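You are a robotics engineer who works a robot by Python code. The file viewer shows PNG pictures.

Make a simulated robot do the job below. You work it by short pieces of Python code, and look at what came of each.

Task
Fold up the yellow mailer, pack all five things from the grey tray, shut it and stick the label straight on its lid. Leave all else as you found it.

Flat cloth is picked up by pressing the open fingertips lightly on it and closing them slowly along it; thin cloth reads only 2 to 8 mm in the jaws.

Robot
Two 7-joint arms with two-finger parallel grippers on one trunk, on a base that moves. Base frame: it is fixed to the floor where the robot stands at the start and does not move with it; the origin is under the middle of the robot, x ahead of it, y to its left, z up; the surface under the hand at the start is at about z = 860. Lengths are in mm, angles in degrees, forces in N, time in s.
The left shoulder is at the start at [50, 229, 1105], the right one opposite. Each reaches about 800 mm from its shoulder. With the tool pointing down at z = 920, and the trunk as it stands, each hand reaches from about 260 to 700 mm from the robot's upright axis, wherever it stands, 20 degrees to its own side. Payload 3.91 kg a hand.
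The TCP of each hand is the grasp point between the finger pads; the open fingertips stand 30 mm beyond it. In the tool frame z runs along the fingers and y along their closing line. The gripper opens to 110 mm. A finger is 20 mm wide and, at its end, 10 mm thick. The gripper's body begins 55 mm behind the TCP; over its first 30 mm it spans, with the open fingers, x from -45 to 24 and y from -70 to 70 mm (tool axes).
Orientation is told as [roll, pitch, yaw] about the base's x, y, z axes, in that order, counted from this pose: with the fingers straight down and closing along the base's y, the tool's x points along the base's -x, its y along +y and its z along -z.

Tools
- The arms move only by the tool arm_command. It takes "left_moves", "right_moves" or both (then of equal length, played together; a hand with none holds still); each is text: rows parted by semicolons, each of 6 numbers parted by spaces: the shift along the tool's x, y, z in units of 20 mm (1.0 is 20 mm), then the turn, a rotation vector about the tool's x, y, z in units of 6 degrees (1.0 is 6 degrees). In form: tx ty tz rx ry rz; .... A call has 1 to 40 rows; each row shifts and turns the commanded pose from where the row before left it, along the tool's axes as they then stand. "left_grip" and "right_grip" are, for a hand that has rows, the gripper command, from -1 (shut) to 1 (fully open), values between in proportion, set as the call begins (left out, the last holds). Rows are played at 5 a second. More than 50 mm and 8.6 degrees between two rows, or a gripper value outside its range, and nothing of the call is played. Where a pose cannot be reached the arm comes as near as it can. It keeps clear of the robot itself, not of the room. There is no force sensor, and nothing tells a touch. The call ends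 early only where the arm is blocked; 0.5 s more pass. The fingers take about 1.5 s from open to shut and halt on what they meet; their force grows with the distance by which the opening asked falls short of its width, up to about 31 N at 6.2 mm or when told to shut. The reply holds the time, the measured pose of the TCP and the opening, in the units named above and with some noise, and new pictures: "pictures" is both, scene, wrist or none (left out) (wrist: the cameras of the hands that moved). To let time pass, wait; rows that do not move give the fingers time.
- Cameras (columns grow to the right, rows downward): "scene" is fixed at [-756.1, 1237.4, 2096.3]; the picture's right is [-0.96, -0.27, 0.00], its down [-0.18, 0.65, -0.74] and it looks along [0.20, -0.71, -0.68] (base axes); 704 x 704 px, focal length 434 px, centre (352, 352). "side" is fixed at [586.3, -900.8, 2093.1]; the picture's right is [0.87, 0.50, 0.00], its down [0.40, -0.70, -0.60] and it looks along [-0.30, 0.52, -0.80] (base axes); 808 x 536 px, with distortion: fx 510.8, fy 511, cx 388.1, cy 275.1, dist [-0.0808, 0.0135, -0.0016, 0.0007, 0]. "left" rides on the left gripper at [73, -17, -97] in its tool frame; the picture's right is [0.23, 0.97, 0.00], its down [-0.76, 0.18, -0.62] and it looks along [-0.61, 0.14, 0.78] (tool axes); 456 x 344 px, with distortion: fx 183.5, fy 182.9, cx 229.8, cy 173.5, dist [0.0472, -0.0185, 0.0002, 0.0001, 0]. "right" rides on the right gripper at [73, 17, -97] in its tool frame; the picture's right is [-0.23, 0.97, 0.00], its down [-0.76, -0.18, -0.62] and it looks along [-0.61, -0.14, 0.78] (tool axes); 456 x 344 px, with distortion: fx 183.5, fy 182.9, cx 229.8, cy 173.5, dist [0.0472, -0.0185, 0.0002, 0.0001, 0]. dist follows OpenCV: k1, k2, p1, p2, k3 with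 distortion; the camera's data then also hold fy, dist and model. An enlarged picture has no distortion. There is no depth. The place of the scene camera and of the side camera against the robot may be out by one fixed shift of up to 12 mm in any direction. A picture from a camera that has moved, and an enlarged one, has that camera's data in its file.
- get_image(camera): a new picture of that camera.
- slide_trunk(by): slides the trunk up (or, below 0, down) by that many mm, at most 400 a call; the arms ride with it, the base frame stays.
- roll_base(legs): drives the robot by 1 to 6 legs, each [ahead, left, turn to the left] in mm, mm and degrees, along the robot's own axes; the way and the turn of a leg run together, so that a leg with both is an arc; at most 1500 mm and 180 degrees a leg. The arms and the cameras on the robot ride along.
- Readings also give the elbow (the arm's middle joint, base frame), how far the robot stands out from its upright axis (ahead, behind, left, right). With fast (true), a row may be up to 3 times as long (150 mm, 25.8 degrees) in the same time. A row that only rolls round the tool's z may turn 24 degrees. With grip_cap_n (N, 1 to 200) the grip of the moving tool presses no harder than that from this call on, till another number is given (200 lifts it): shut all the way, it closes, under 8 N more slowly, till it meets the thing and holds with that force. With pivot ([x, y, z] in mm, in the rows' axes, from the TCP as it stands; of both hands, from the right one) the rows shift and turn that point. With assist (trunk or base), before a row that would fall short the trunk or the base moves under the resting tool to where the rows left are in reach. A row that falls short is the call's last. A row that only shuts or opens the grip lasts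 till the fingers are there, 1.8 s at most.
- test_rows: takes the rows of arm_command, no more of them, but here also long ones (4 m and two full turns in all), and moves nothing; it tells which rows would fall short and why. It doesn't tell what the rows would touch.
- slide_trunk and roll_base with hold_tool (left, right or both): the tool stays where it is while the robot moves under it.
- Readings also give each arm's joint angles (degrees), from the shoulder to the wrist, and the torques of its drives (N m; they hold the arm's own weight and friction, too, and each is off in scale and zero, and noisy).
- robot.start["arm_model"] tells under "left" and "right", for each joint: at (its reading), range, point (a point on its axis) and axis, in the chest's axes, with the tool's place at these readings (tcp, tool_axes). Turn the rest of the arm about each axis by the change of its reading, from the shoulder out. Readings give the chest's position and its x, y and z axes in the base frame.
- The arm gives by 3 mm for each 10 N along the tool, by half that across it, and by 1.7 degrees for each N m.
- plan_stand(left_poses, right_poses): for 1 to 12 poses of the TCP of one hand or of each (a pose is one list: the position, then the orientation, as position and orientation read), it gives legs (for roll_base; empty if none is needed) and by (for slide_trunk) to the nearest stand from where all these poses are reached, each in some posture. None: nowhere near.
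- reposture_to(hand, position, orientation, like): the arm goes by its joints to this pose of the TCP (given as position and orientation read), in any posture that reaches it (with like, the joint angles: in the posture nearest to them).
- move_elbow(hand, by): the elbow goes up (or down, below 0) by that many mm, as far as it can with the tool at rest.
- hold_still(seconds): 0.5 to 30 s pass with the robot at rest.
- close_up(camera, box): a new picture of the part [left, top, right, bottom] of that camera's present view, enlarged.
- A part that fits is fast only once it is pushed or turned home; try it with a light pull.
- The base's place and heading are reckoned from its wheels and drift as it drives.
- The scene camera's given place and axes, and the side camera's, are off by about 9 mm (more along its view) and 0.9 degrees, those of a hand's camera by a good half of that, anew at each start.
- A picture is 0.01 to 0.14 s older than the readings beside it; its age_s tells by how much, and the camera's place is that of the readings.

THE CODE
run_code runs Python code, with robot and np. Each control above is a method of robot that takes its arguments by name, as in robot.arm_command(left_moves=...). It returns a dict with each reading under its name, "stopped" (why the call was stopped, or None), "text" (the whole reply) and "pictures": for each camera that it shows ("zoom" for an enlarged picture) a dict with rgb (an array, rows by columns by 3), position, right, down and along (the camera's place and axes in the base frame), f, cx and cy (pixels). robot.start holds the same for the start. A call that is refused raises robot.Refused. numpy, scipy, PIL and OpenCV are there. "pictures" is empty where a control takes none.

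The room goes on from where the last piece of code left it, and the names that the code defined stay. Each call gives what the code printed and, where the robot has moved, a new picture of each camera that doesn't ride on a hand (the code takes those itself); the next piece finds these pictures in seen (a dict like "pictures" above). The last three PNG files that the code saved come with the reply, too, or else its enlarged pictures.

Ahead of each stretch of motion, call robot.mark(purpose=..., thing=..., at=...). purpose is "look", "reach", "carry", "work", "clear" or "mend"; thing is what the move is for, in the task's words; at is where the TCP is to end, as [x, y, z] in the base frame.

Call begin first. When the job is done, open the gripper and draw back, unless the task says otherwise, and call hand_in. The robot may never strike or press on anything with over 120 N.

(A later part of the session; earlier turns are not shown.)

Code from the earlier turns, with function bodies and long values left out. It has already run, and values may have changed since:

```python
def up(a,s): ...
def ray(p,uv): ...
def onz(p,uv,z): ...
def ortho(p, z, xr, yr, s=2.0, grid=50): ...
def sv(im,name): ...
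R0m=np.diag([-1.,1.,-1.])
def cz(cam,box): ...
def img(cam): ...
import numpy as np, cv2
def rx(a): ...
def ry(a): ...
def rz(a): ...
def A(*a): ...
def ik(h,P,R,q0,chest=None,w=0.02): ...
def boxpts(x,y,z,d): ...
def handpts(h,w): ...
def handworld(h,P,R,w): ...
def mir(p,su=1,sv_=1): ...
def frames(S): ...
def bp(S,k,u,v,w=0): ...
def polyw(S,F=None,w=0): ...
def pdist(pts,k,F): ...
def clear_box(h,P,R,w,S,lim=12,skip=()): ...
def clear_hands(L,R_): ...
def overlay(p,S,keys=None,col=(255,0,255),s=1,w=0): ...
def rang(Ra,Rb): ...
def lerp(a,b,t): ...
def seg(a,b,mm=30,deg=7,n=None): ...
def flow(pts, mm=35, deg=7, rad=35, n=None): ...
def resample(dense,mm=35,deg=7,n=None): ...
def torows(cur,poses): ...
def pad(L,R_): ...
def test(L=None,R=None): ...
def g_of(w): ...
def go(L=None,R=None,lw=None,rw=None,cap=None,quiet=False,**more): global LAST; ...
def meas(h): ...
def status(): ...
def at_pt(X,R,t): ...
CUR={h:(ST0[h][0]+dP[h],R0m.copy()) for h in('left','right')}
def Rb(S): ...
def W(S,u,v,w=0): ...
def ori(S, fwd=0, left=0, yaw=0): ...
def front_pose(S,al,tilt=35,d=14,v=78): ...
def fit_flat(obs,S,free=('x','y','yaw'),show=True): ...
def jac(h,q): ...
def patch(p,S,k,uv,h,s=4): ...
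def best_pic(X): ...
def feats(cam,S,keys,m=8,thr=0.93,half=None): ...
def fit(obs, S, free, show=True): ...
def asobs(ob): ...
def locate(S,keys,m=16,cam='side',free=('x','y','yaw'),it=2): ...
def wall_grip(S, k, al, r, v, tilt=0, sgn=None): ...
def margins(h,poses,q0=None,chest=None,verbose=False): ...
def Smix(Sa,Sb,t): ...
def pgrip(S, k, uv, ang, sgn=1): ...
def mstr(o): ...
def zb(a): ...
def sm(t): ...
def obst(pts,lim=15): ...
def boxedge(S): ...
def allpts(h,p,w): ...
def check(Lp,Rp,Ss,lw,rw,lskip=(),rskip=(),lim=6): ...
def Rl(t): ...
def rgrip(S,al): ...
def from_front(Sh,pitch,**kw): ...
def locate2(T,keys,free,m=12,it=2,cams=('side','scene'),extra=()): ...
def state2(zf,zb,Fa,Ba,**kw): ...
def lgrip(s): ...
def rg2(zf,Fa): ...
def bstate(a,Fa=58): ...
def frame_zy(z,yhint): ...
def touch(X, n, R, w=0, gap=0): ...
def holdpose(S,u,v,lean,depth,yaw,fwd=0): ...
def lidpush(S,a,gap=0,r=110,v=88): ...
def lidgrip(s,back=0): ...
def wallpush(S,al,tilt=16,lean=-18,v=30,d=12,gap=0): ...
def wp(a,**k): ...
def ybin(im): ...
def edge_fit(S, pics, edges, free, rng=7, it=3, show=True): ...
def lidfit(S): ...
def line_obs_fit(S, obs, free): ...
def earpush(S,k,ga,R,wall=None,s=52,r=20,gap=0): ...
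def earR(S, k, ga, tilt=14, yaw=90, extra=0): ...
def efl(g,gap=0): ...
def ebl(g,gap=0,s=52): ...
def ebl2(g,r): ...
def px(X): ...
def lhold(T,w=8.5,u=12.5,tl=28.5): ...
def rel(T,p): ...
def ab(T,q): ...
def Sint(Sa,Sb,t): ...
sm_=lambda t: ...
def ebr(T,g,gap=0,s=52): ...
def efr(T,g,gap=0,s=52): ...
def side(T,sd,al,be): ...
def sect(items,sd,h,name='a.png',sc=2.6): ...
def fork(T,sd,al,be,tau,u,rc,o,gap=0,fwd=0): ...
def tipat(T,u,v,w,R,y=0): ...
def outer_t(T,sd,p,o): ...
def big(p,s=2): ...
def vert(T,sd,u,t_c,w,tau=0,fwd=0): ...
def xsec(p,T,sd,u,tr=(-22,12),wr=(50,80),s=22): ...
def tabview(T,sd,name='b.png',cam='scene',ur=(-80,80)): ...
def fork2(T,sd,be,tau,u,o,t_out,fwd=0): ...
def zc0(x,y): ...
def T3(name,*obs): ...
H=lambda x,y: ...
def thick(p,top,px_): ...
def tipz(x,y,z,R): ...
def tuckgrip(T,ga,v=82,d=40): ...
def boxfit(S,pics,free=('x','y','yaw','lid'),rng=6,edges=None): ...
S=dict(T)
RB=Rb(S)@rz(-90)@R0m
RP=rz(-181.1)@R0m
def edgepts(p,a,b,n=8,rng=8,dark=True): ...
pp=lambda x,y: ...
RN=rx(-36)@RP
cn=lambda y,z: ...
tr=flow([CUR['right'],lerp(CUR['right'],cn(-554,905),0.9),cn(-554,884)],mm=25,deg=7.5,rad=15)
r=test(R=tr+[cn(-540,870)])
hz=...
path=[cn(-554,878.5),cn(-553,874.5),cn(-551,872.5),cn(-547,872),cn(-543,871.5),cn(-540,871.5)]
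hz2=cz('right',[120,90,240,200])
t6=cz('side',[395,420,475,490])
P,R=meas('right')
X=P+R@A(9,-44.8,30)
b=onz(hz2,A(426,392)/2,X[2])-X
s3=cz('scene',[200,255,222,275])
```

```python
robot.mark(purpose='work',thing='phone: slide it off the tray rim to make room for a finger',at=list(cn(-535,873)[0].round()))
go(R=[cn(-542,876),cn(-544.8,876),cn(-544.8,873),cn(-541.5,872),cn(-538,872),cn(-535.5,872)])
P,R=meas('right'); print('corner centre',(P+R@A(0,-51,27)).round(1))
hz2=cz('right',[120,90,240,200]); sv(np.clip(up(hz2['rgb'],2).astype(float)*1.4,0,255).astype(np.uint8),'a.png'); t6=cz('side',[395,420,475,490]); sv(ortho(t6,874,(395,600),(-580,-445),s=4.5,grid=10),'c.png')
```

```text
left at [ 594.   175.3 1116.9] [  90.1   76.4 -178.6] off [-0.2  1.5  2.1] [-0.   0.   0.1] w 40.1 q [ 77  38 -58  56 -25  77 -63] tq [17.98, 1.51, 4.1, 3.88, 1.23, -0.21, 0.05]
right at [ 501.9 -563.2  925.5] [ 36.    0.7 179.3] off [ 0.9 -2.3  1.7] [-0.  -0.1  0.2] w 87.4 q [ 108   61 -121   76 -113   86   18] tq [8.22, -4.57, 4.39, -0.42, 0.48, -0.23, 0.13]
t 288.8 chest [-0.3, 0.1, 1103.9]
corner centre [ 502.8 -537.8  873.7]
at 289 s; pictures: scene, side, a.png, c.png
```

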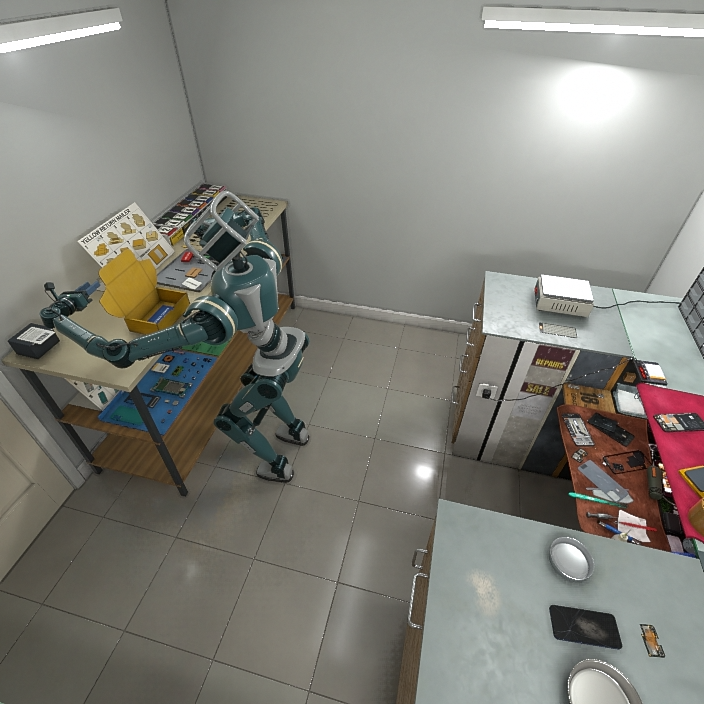

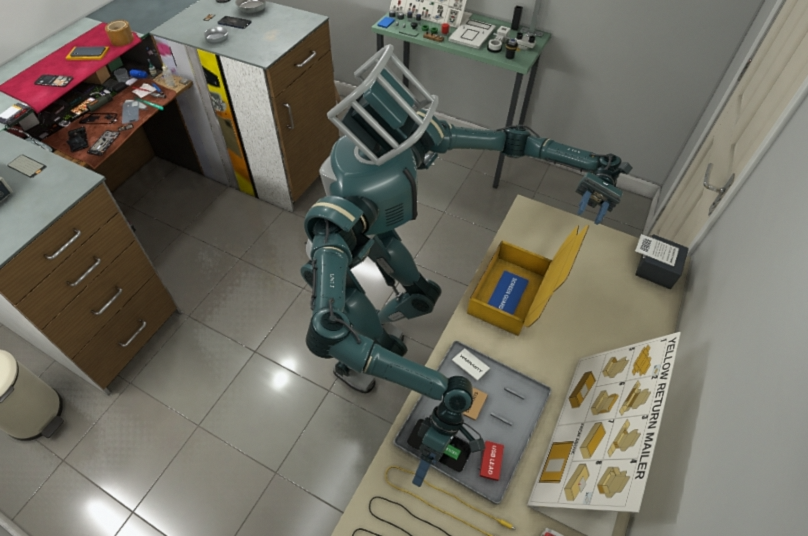

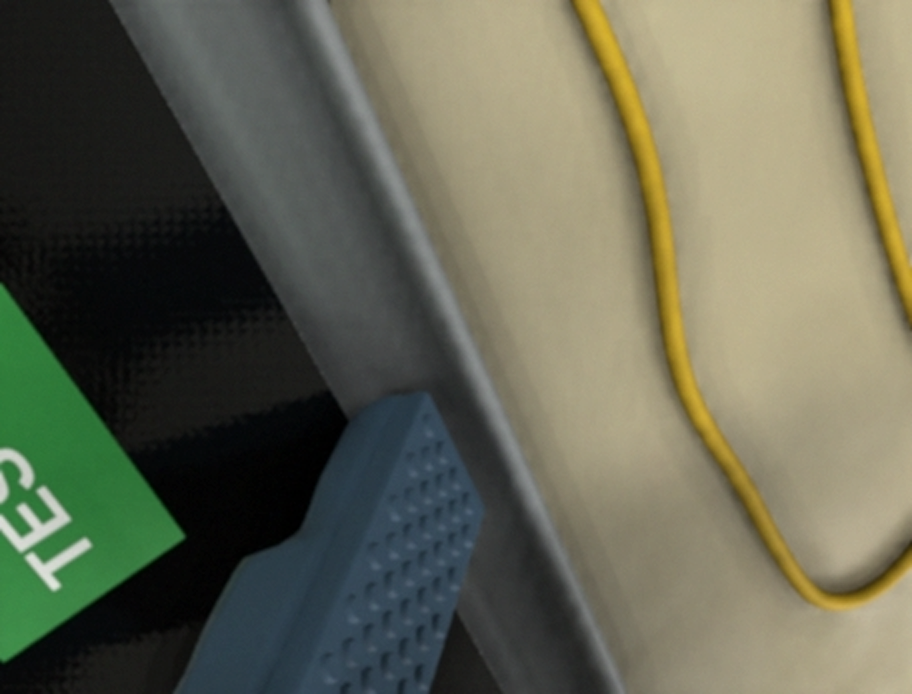

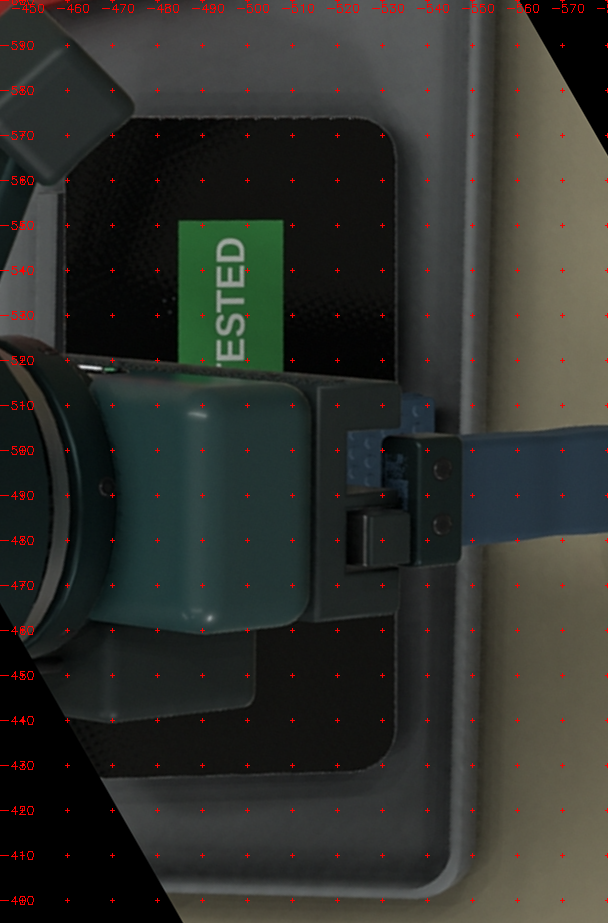

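```python
RA=rx(10)@rz(-180)@R0m; OP=80
def phg(dz,dy=0): return at_pt(A(501,-535.9+dy,866.3)-RA@A(0,0,dz),RA,(0,OP/2,30))
c=CUR['right']
v1=cn(-536,897); v2=at_pt(A(501,-505,921),lerp(c,phg(0),0.6)[1],(0,0,30))
tr=flow([c,v1,v2,phg(30),phg(15)],mm=22,deg=7.5,rad=14)
def phclear(p,w):
    pts=allpts('right',p,w); l=(pts-A(501,-535,873.5))@rx(11); d=np.linalg.norm(np.maximum(0,np.maximum(A(-73,0,-10)-l,l-A(73,70,0))),axis=1); return round(d.min(),1)
print(len(tr),[phclear(p,84) for p in tr]); r=test(R=tr+[phg(0)])
if 'every row' in r['text']:
    robot.mark(purpose='reach',thing='phone',at=list(phg(0)[0].round()))
    go(R=tr[:1],quiet=True) if False else None
    go(R=tr,rw=OP)
    P,R=meas('right'); print('right pad tip',(P+R@A(0,OP/2,30)).round(1),'wanted',(phg(15)[0]+RA@A(0,OP/2,30)).round(1))
    hz3=cz('right',[240,90,350,180]); sv(np.clip(up(hz3['rgb'],2).astype(float)*1.5,0,255).astype(np.uint8),'a.png'); sv(up(img('right')['rgb'],2),'b.png')
```

```text
8 [np.float64(15.3), np.float64(20.0), np.float64(20.5), np.float64(21.8), np.float64(25.7), np.float64(25.9), np.float64(23.7), np.float64(9.1)]
every row is in reach
left at [ 594.5  175.3 1116.8] [  90.1   76.3 -178.7] off [0.3 1.5 2. ] [-0.   0.1  0. ] w 40.1 q [ 77  38 -58  56 -25  77 -63] tq [17.84, 1.46, 4.16, 3.63, 1.28, -0.19, 0.0]
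right at [ 502.4 -504.4  916.7] [  -9.8   -0.1 -179.7] off [ 1.4 -0.1 -0.9] [-0.2  0.1  0.3] w 79.6 q [ 100   63 -106   60  -73   87   -5] tq [11.3, -2.33, 5.47, -1.53, 0.24, 0.07, 0.02]
t 290.9 chest [0.2, 0.0, 1103.9]
right pad tip [ 502.5 -538.7  880.3] wanted [ 501.  -538.5  881.1]
at 291 s; pictures: scene, side, a.png, b.png
```

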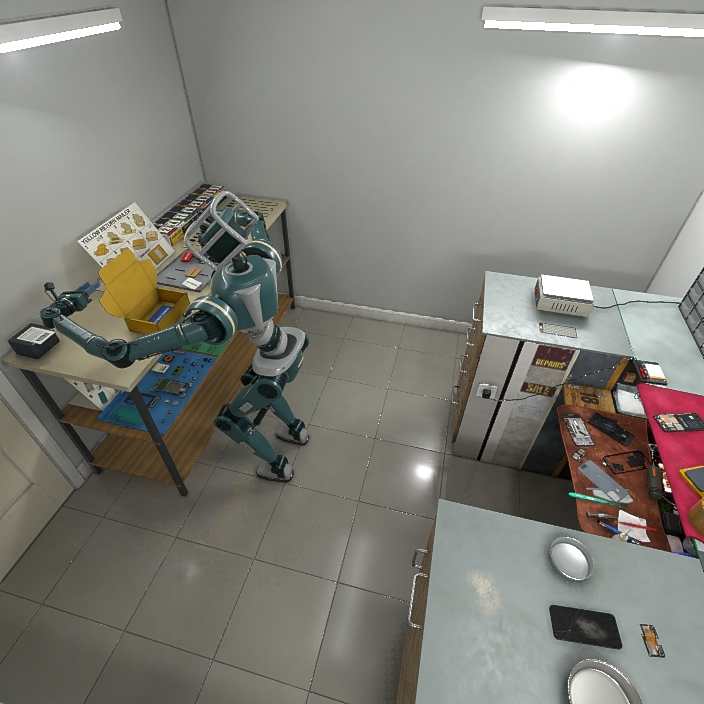

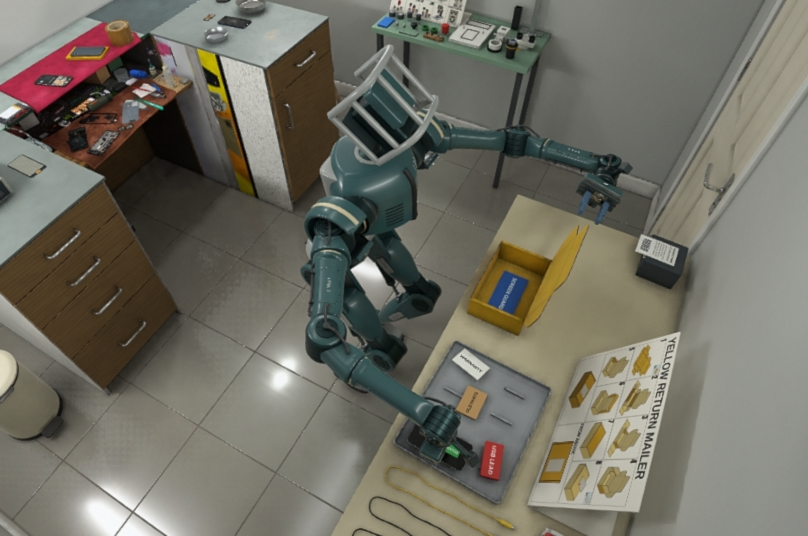

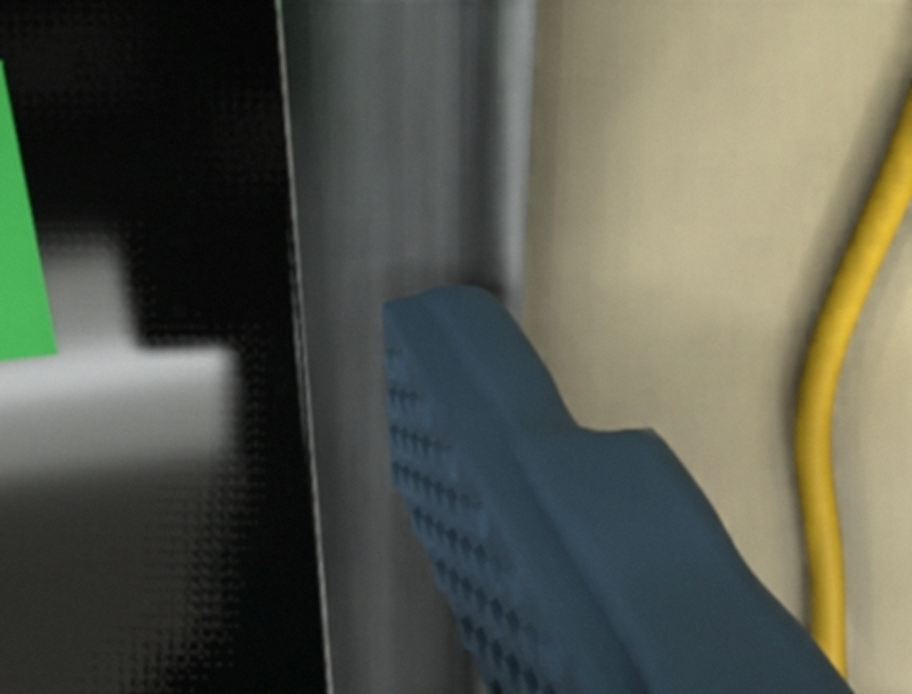

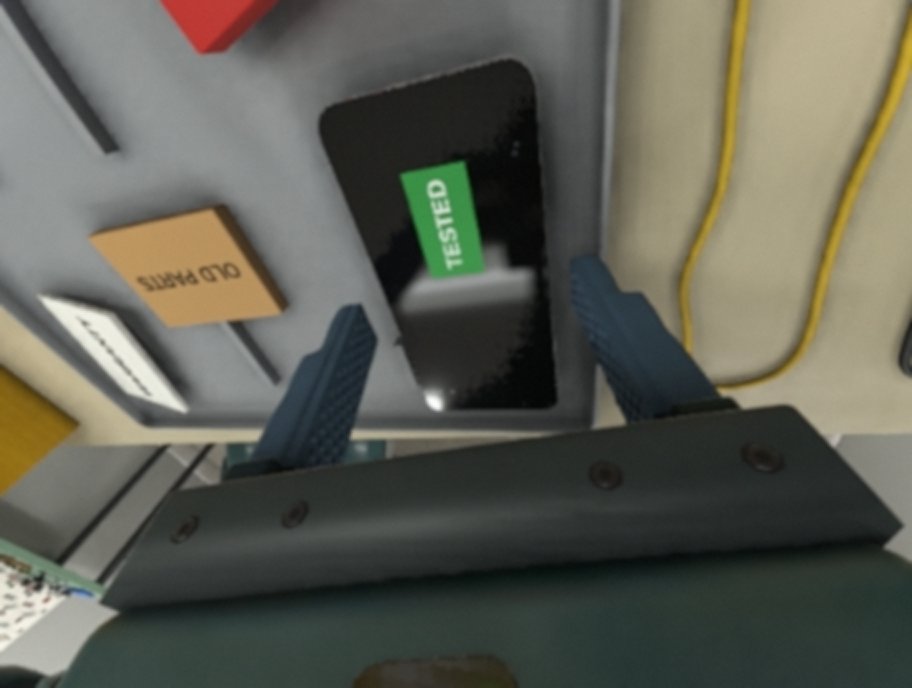

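```python
P,R=meas('right'); X=P+R@A(9,40.8,30); b=onz(hz3,A(384,304)/2,X[2])-X; print('bias',b.round(1))
e=onz(hz3,A(305,380)/2,873.5)-b; ri=onz(hz3,A(500,200)/2,874)-b; print('phone edge',e.round(1),'rim in',ri.round(1))
mid=(e[1]+ri[1])/2; dy=(mid+5.2+1.3)-(-535.9); print('dy',dy)
dy=float(np.clip(dy,-1.5,2.0))
go(R=[phg(9,dy),phg(4,dy),phg(0,dy)])
P,R=meas('right'); tipr=P+R@A(0,OP/2,30); print('right pad tip',tipr.round(1))
if tipr[2]<869.5:
    go(R=[(CUR['right'][0]+RA@A(0,1.5,0),RA)]*3,rw=0,cap=200)
sv(up(img('right')['rgb'],2),'b.png')
```

```text
bias [-2.6 -0.7  0. ]
phone edge [ 500.5 -531.4  873.5] rim in [ 517.4 -550.4  874. ]
dy 1.4999601249460284
left at [ 594.4  175.2 1116.8] [  90.1   76.3 -178.7] off [0.2 1.4 2. ] [-0.   0.1  0. ] w 40.1 q [ 77  38 -58  56 -25  77 -63] tq [17.98, 1.64, 4.33, 3.6, 1.25, -0.23, 0.03]
right at [ 502.2 -501.5  902.9] [  -9.9   -0.1 -179.8] off [ 1.2 -1.3  0.1] [-0.1  0.1  0.2] w 79.5 q [  98   64 -106   61  -73   85   -4] tq [10.33, -1.92, 5.34, -1.37, 0.17, -0.1, -0.01]
t 291.9 chest [0.2, -0.1, 1103.9]
right pad tip [ 502.3 -535.7  866.5]
left at [ 594.5  175.2 1116.7] [  90.1   76.3 -178.7] off [0.3 1.4 1.9] [-0.   0.1  0. ] w 40.1 q [ 77  38 -58  56 -25  77 -63] tq [18.24, 1.83, 4.42, 3.8, 1.3, -0.2, 0.01]
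right at [ 501.3 -503.9  902.9] [  -9.9   -0.1 -179.8] off [ 0.3 -2.2  0.4] [-0.1  0.1  0.2] w 69.6 q [  98   64 -106   61  -73   85   -5] tq [11.08, -1.36, 5.09, -0.98, 0.16, 0.06, 0.02]
t 292.9 chest [0.2, -0.1, 1103.9]
at 293 s; pictures: scene, side, b.png
```

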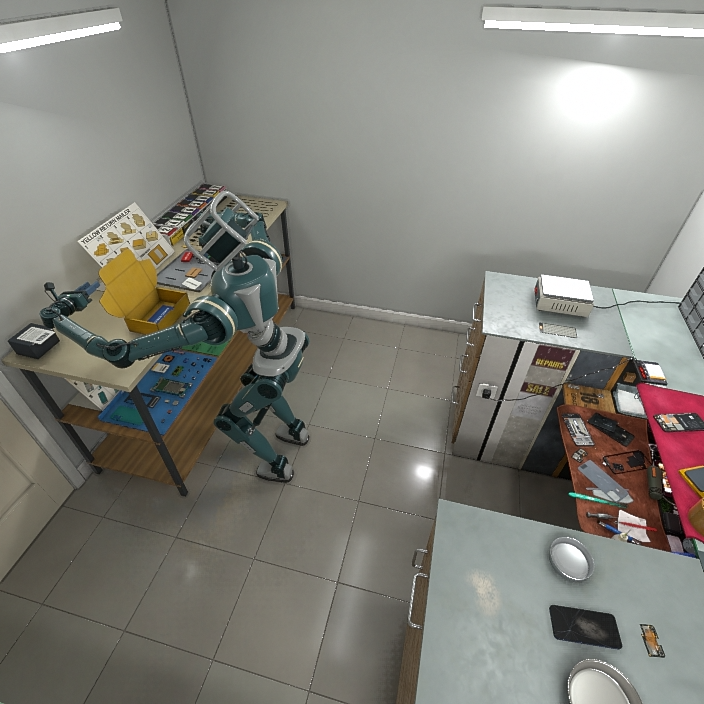

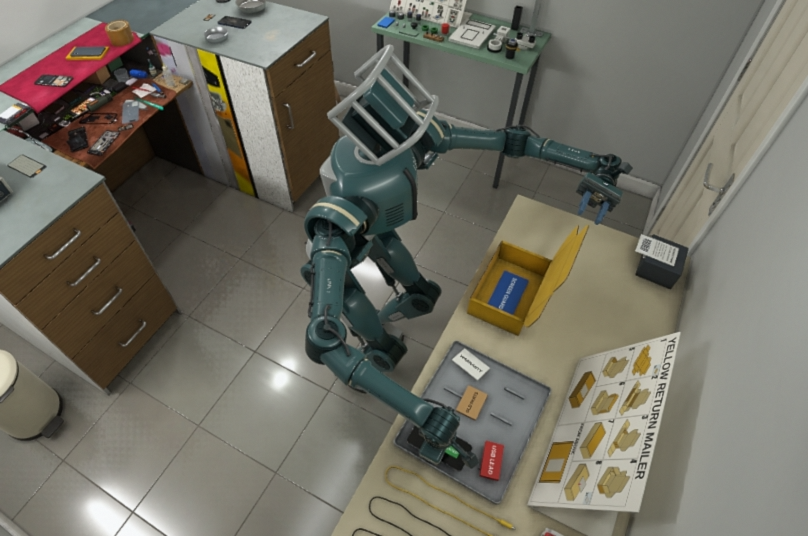

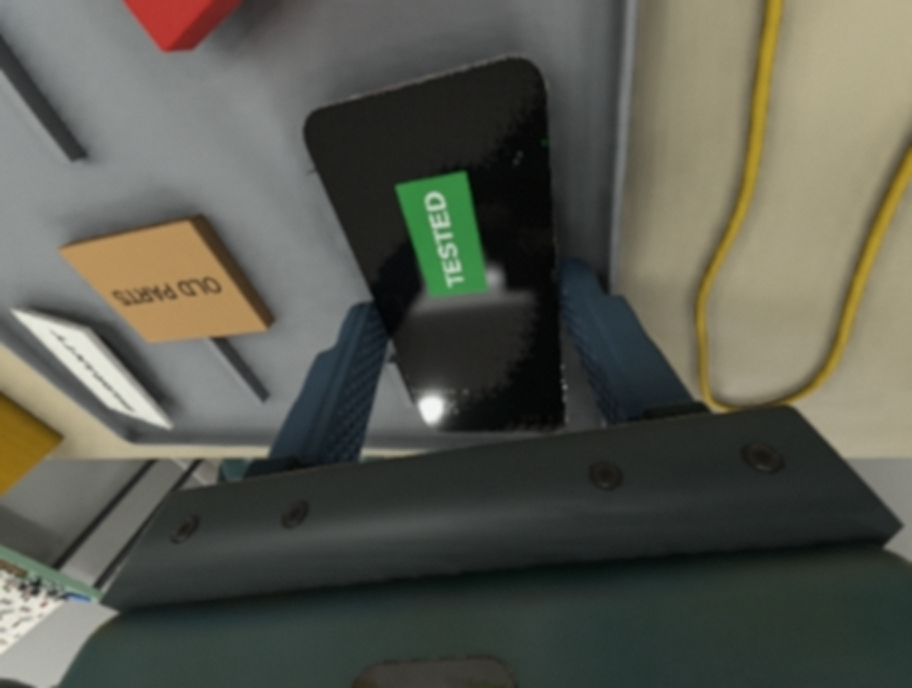

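```python
hl=cz('right',[160,125,225,185]); hr=cz('right',[255,115,320,170]); P,R=meas('right')
sv(np.clip(np.hstack([up(hl['rgb'],2),up(hr['rgb'],2)]).astype(float)*1.7,0,255).astype(np.uint8),'a.png')
hp2=cz('right',[140,20,300,225])
def onplane_tool(p,u,ax,val):
    d=R.T@ray(p,u); o=R.T@(np.asarray(p['position'])-P); return o+d*(val-o[ax])/d[ax]
sv(np.clip(up(hp2['rgb'],2).astype(float)*1.4,0,255).astype(np.uint8),'b.png')
```

```text
at 293 s; pictures: a.png, b.png
```

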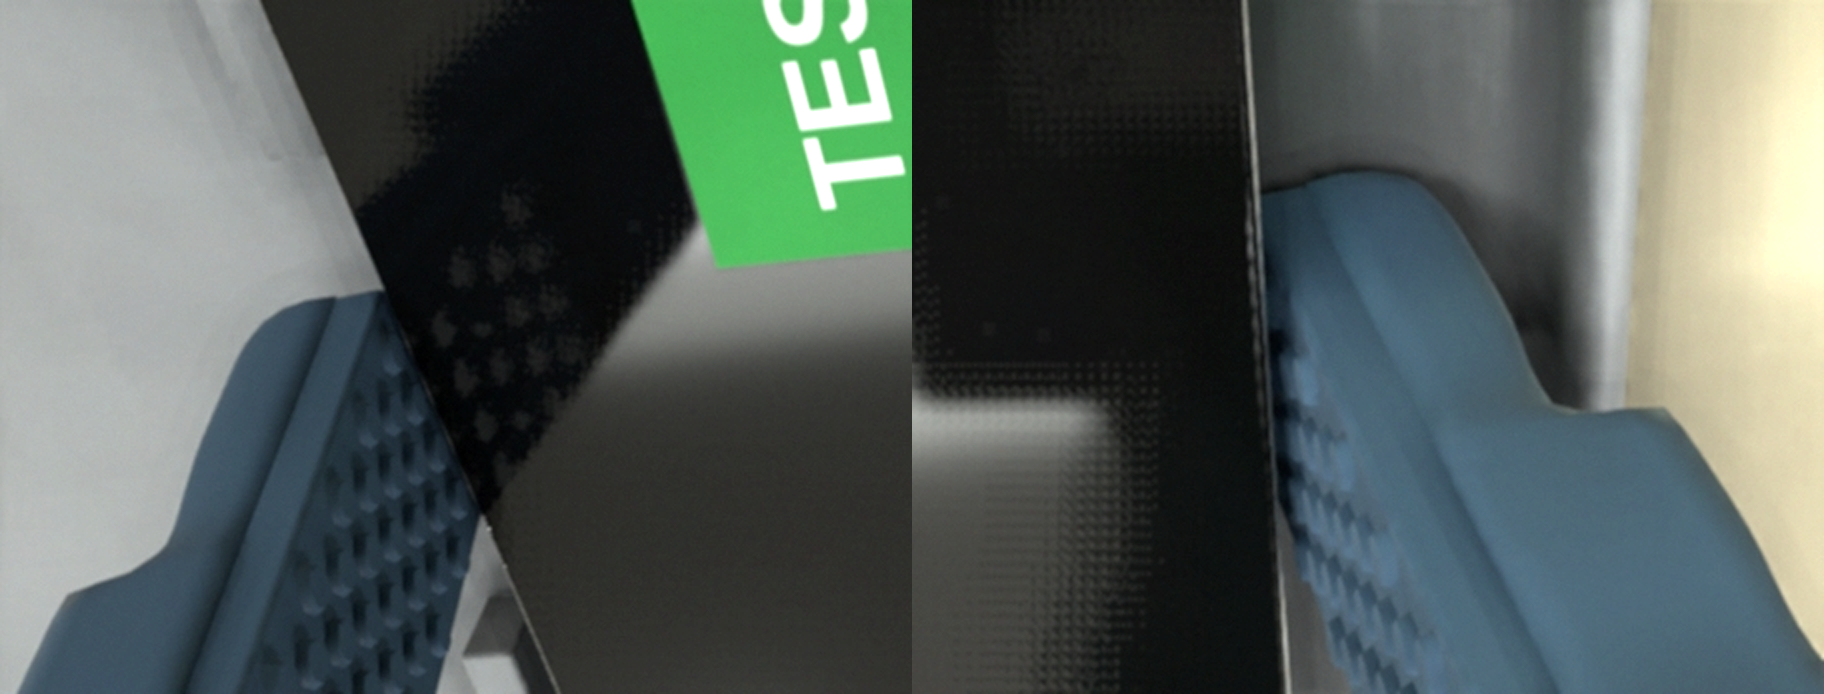

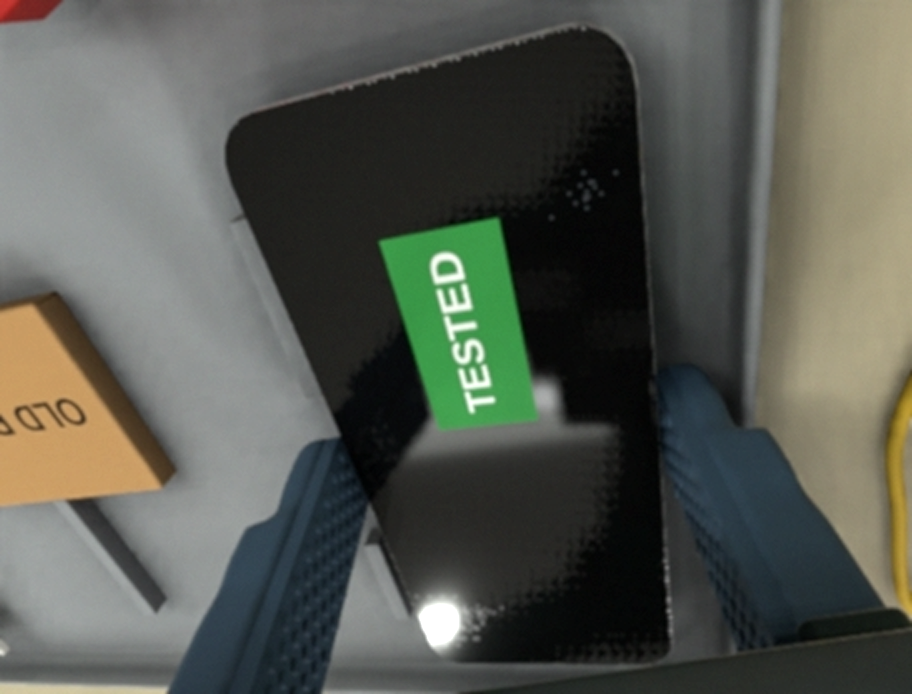

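```python
print('left tip corner',onplane_tool(hl,A(386,291)/2,0,9).round(1),'left cross',onplane_tool(hl,A(480,512)/2,0,-10).round(1), onplane_tool(hl,A(480,512)/2,1,-34.3).round(1))
print('right cross',onplane_tool(hr,A(366,490)/2,0,-10).round(1),'tip',onplane_tool(hr,A(351,192)/2,0,9).round(1))
for z in (22,24,26): print(z,[onplane_tool(hp2,A(*u)/2,2,z)[:2].round(1) for u in ((232,185),(425,625),(638,110),(669,620),(400,72),(540,660))])
```

```text
left tip corner [  9.  -35.2  31.7] left cross [-10.  -35.4  31.1] [ -8.2 -34.3  28.6]
right cross [-10.   35.5  29.7] tip [ 9.  36.4 32.3]
22 [array([ 63.2, -30.6]), array([-46.6, -31.3]), array([58.3, 34.9]), array([-59.7,  32.8]), array([71.2,  0.9]), array([-68.3,  -3.8])]
24 [array([ 63. , -31.4]), array([-48.7, -32.1]), array([58. , 35.2]), array([-62.1,  33.1]), array([71.2,  0.7]), array([-70.8,  -4.2])]
26 [array([ 62.8, -32.2]), array([-50.9, -32.9]), array([57.7, 35.6]), array([-64.4,  33.4]), array([71.1,  0.4]), array([-73.3,  -4.5])]
at 293 s; pictures: none, as the robot has not moved
```

```python
P,R=meas('right'); c=CUR['right']; tipc=c[0]+c[1]@A(0,34.8,30); print(tipc.round(1),(P+R@A(0,34.8,30)).round(1))
RA2=rx(6.5)@rz(-180)@R0m
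g2=at_pt(tipc+A(0,0.6,-1.6),RA2,(0,34.8,30))
robot.mark(purpose='mend',thing='phone: deeper grip',at=list(g2[0].round()))
go(R=seg(c,g2,n=2),rw=74.5,quiet=True)
go(R=[g2],rw=0,cap=200)
P,R=meas('right'); print('tips',(P+R@A(0,34.8,30)).round(1),(P+R@A(0,-34.8,30)).round(1))
hl=cz('right',[160,125,225,185]); hr=cz('right',[255,115,320,170])
sv(np.clip(np.hstack([up(hl['rgb'],2),up(hr['rgb'],2)]).astype(float)*1.7,0,255).astype(np.uint8),'a.png')
```

```text
[ 501.  -530.8  866.9] [ 501.3 -533.   867.4]
left at [ 594.4  175.2 1116.7] [  90.1   76.3 -178.7] off [0.2 1.4 1.9] [-0.   0.1  0. ] w 40.1 q [ 77  38 -58  56 -25  77 -63] tq [18.1, 1.63, 4.06, 3.69, 1.3, -0.2, 0.02]
right at [ 501.5 -500.1  899.2] [  -6.5    0.  -179.9] off [ 0.5 -1.1  0.1] [-0.   0.   0.1] w 69.8 q [ 101   63 -111   64  -74   83   -2] tq [11.0, -2.54, 5.49, -1.34, 0.11, 0.02, 0.03]
t 294.8 chest [-0.2, 0.4, 1101.0]
tips [ 501.6 -531.3  865.5] [ 501.4 -462.1  873.3]
at 295 s; pictures: scene, side, a.png
```

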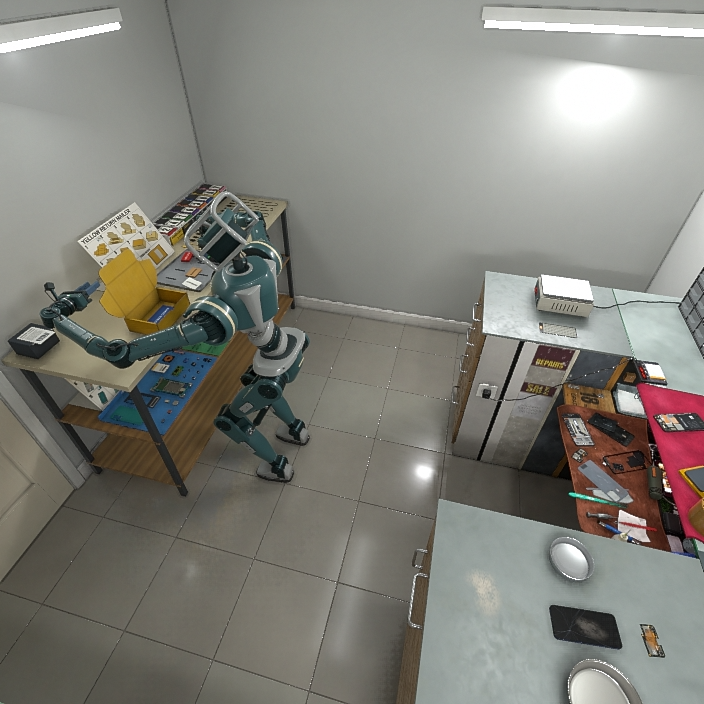

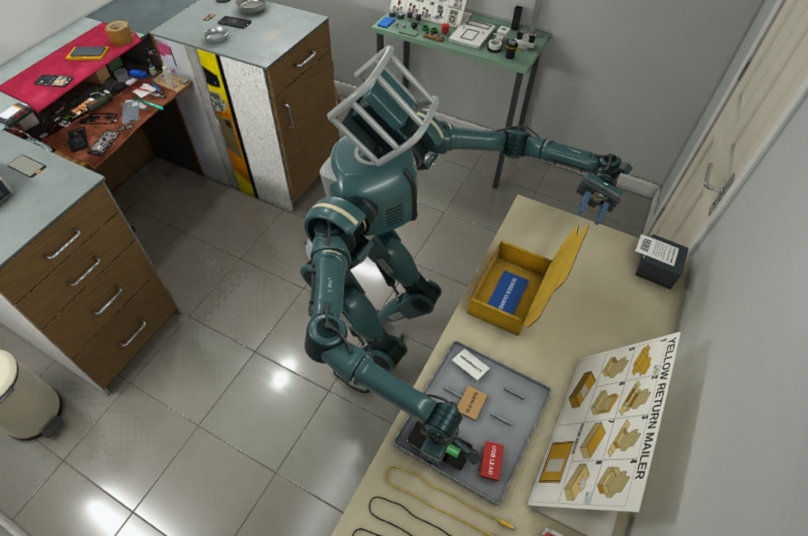

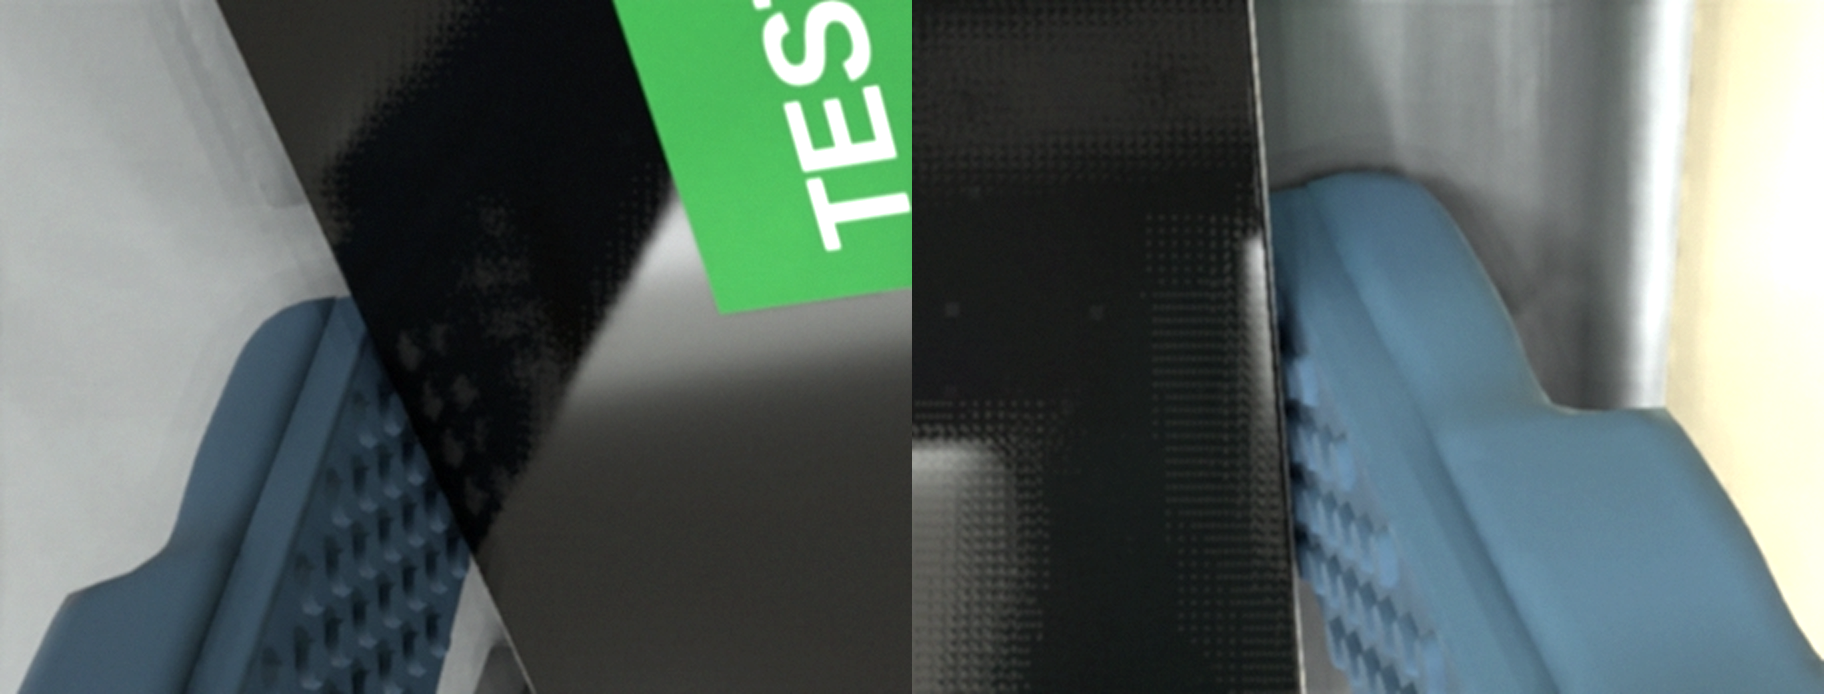

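```python
c=CUR['right']
def inbox(u,v,w,R=None): return at_pt(W(S,u,v,w),RB if R is None else R,(0,0,30))
carry=flow([c,(c[0]+A(0,0,48),c[1]),tipz(485,-380,965,rz(-155)@rx(0)@R0m),tipz(474,-150,975,rz(-95)@R0m),inbox(1,-1,106),inbox(1,-1,28)],mm=34,deg=7.5,rad=40)
carry=[(c[0]+A(0,0,10),c[1])]+carry+[inbox(1,-1,14),inbox(1,-1,6.5)]
check(None,carry[3:],S,40,70,rskip=('base','table'),lim=12); print(len(carry))
robot.mark(purpose='carry',thing='phone',at=list(carry[-1][0].round()))
go(R=carry)
sv(cz('side',[455,235,570,345])['rgb'],'a.png'); sv(up(img('right')['rgb'],2),'b.png')
t7=cz('side',[440,340,525,490]); sv(t7['rgb'],'c.png')
```

```text
22
left at [ 594.4  175.1 1116.9] [  90.1   76.3 -178.7] off [0.2 1.3 2.1] [-0.   0.1  0. ] w 40.1 q [ 77  38 -58  56 -25  77 -63] tq [17.58, 1.57, 4.04, 3.73, 1.29, -0.23, -0.04]
right at [471.6  -2.7 900.4] [ -0.2   0.1 -88.5] off [-3.2 -1.   1.8] [0.1 0.2 0.3] w 69.8 q [  98   12 -103   84  -80   80  -21] tq [13.03, 0.69, 5.95, -1.24, -0.15, -0.14, 0.06]
t 299.5 chest [-0.3, 0.3, 1101.3]
at 300 s; pictures: scene, side, a.png, b.png, c.png
```

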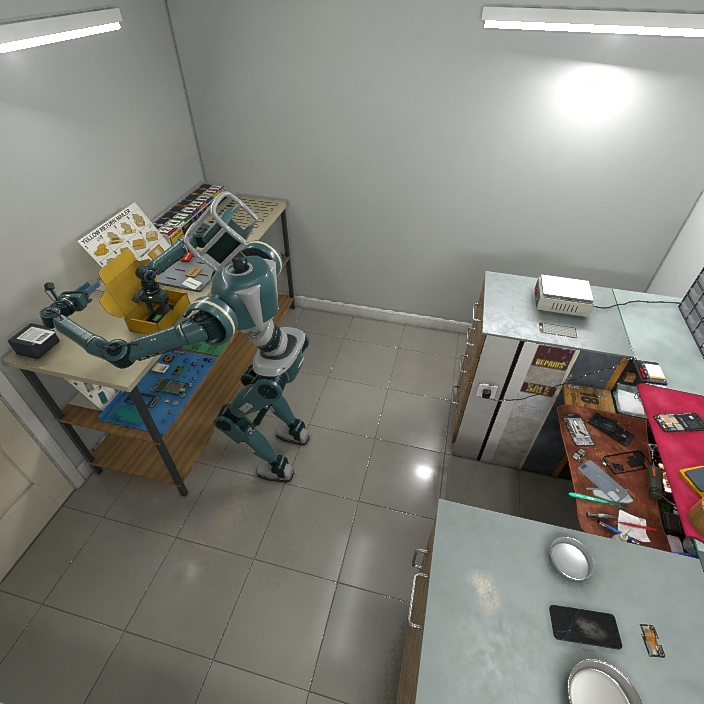

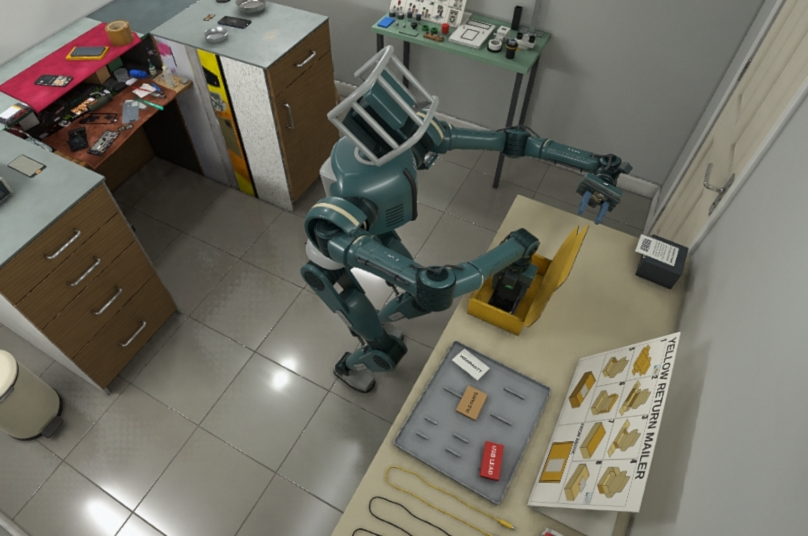

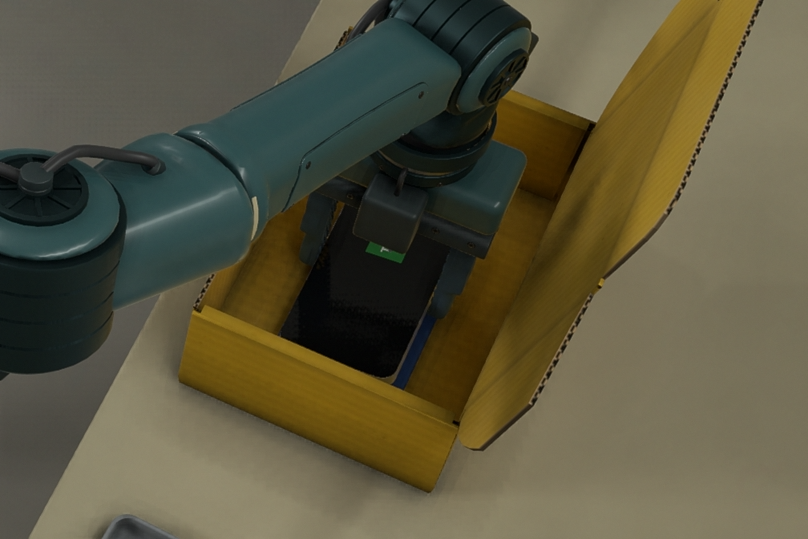

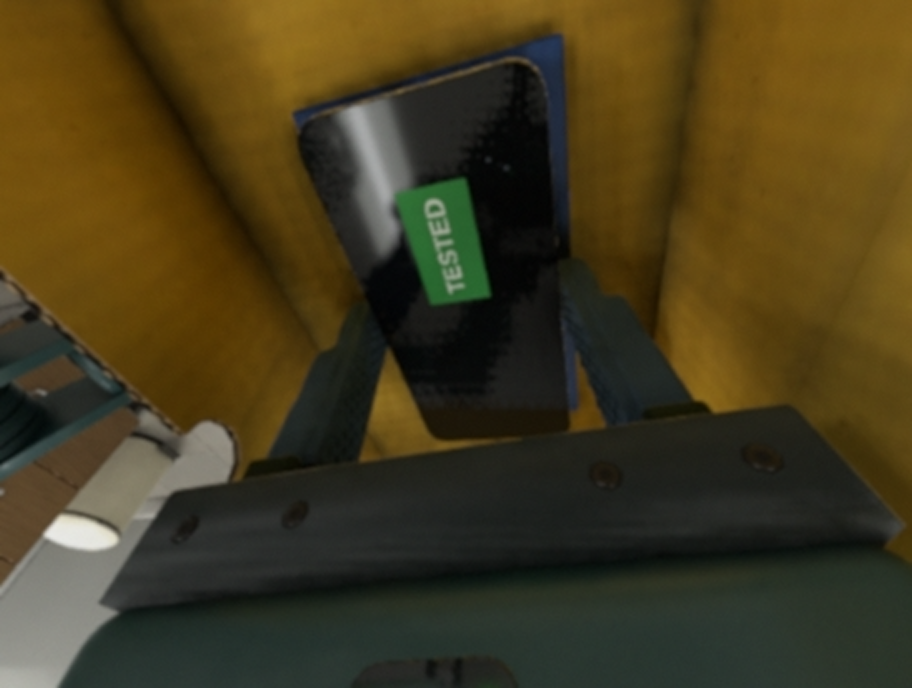

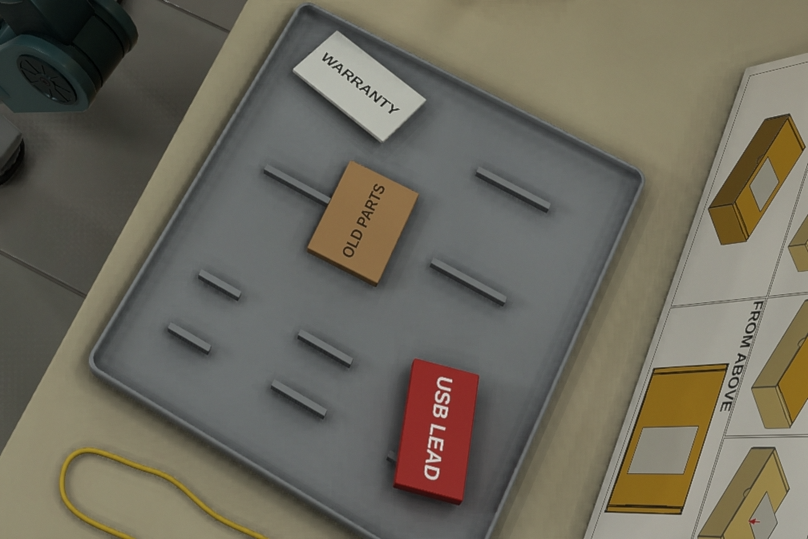

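```python
t8=cz('side',[440,340,525,490])
print(t8['rgb'].shape)
o=ortho(t8,875,(390,700),(-570,-210),s=2.6)
sv(o,'/tmp/a.png')
sv(up(img('side')['rgb'],1.5),'/tmp/b.png')
sv(up(img('right')['rgb'],2),'/tmp/c.png')
status()
```

```text
(539, 808, 3)
left at [ 594.4  175.1 1116.9] [  90.1   76.3 -178.7] off [0.2 1.3 2.1] [-0.   0.1  0. ] w 40.1 q [ 77  38 -58  56 -25  77 -63] tq [17.58, 1.57, 4.04, 3.73, 1.29, -0.23, -0.04]
right at [471.6  -2.7 900.4] [ -0.2   0.1 -88.5] off [-3.2 -1.   1.8] [0.1 0.2 0.3] w 69.8 q [  98   12 -103   84  -80   80  -21] tq [13.03, 0.69, 5.95, -1.24, -0.15, -0.14, 0.06]
t 299.5 chest [-0.3, 0.3, 1101.3]
at 300 s; pictures: a.png, b.png, c.png
```

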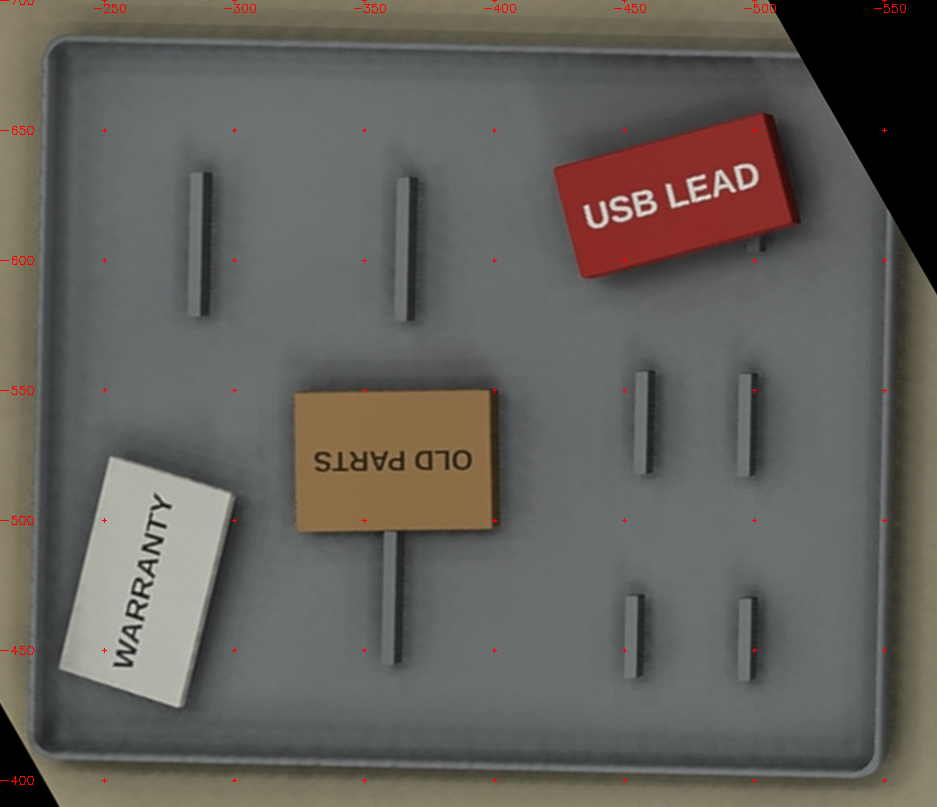

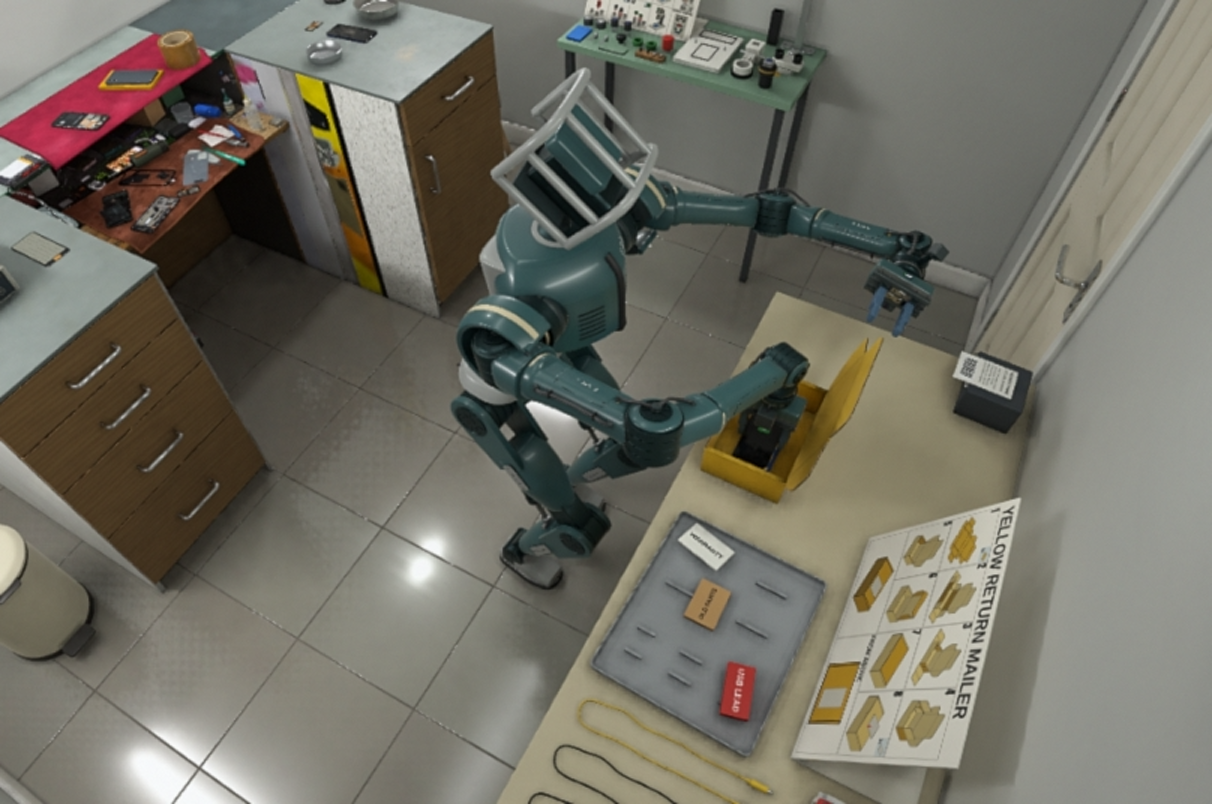

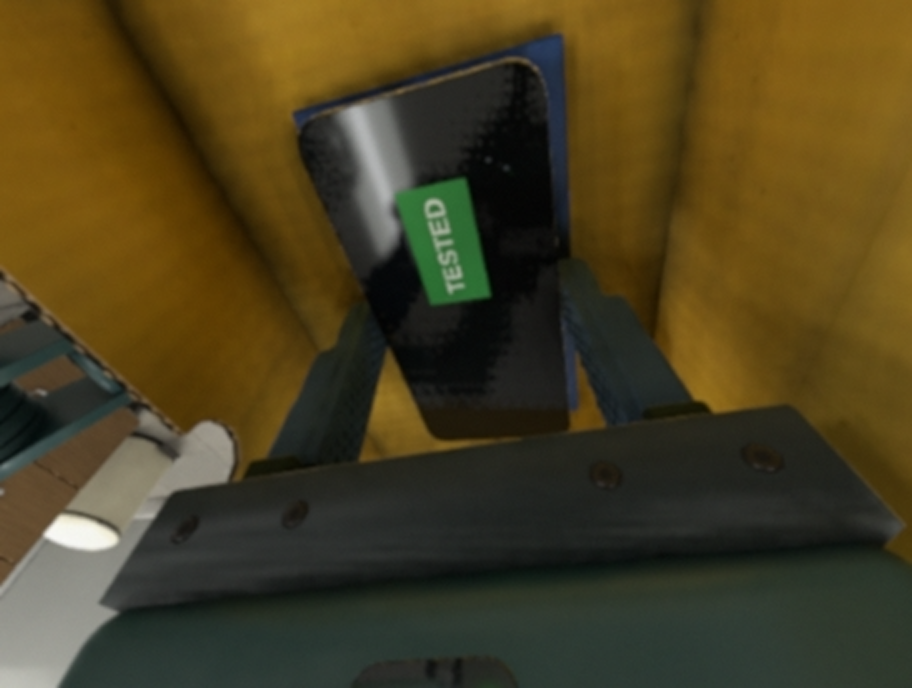

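```python
def blob(p,z,xr,yr,fn,s=4):
    im=ortho(p,z,xr,yr,s=s,grid=0).astype(float)
    m=fn(im).astype(np.uint8)
    m=cv2.morphologyEx(m,cv2.MORPH_CLOSE,np.ones((15,15),np.uint8))
    cs,_=cv2.findContours(m,cv2.RETR_EXTERNAL,cv2.CHAIN_APPROX_NONE); c=max(cs,key=cv2.contourArea)
    b=cv2.boxPoints(cv2.minAreaRect(c)); P=np.stack([xr[1]-b[:,1]/s,yr[1]-b[:,0]/s],1)
    return P
Pu=blob(t8,882.5,(570,680),(-540,-410),lambda im:(im[...,0]>115)&(im[...,0]>im[...,1]*1.8))
Po=blob(t8,871.6,(470,570),(-420,-300),lambda im:(im[...,0]>128)&(im[...,0]>im[...,2]*1.5))
for P in (Pu,Po):
    print(P.round(1),P.mean(0).round(1),[np.linalg.norm(P[i]-P[i-1]).round(1) for i in range(4)],np.degrees(np.arctan2(*(P[1]-P[0])[::-1])).round(1))
sh=cz('side',[520,325,690,520]); sv(np.rot90(up(sh['rgb'],1.6)),'/tmp/a.png')
sh2=cz('scene',[200,160,330,290]); sv(up(img('scene')['rgb'],1.5),'/tmp/b.png')
```

```text
[[ 634.7 -425.4]
 [ 656.  -505.7]
 [ 614.2 -516.8]
 [ 592.9 -436.5]] [ 624.4 -471.1] [np.float32(43.2), np.float32(83.0), np.float32(43.2), np.float32(83.0)] -75.1
[[ 548.6 -321.7]
 [ 549.8 -396.4]
 [ 496.9 -397.2]
 [ 495.7 -322.6]] [ 522.7 -359.5] [np.float32(52.9), np.float32(74.6), np.float32(52.9), np.float32(74.6)] -89.1
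at 300 s; pictures: a.png, b.png
```

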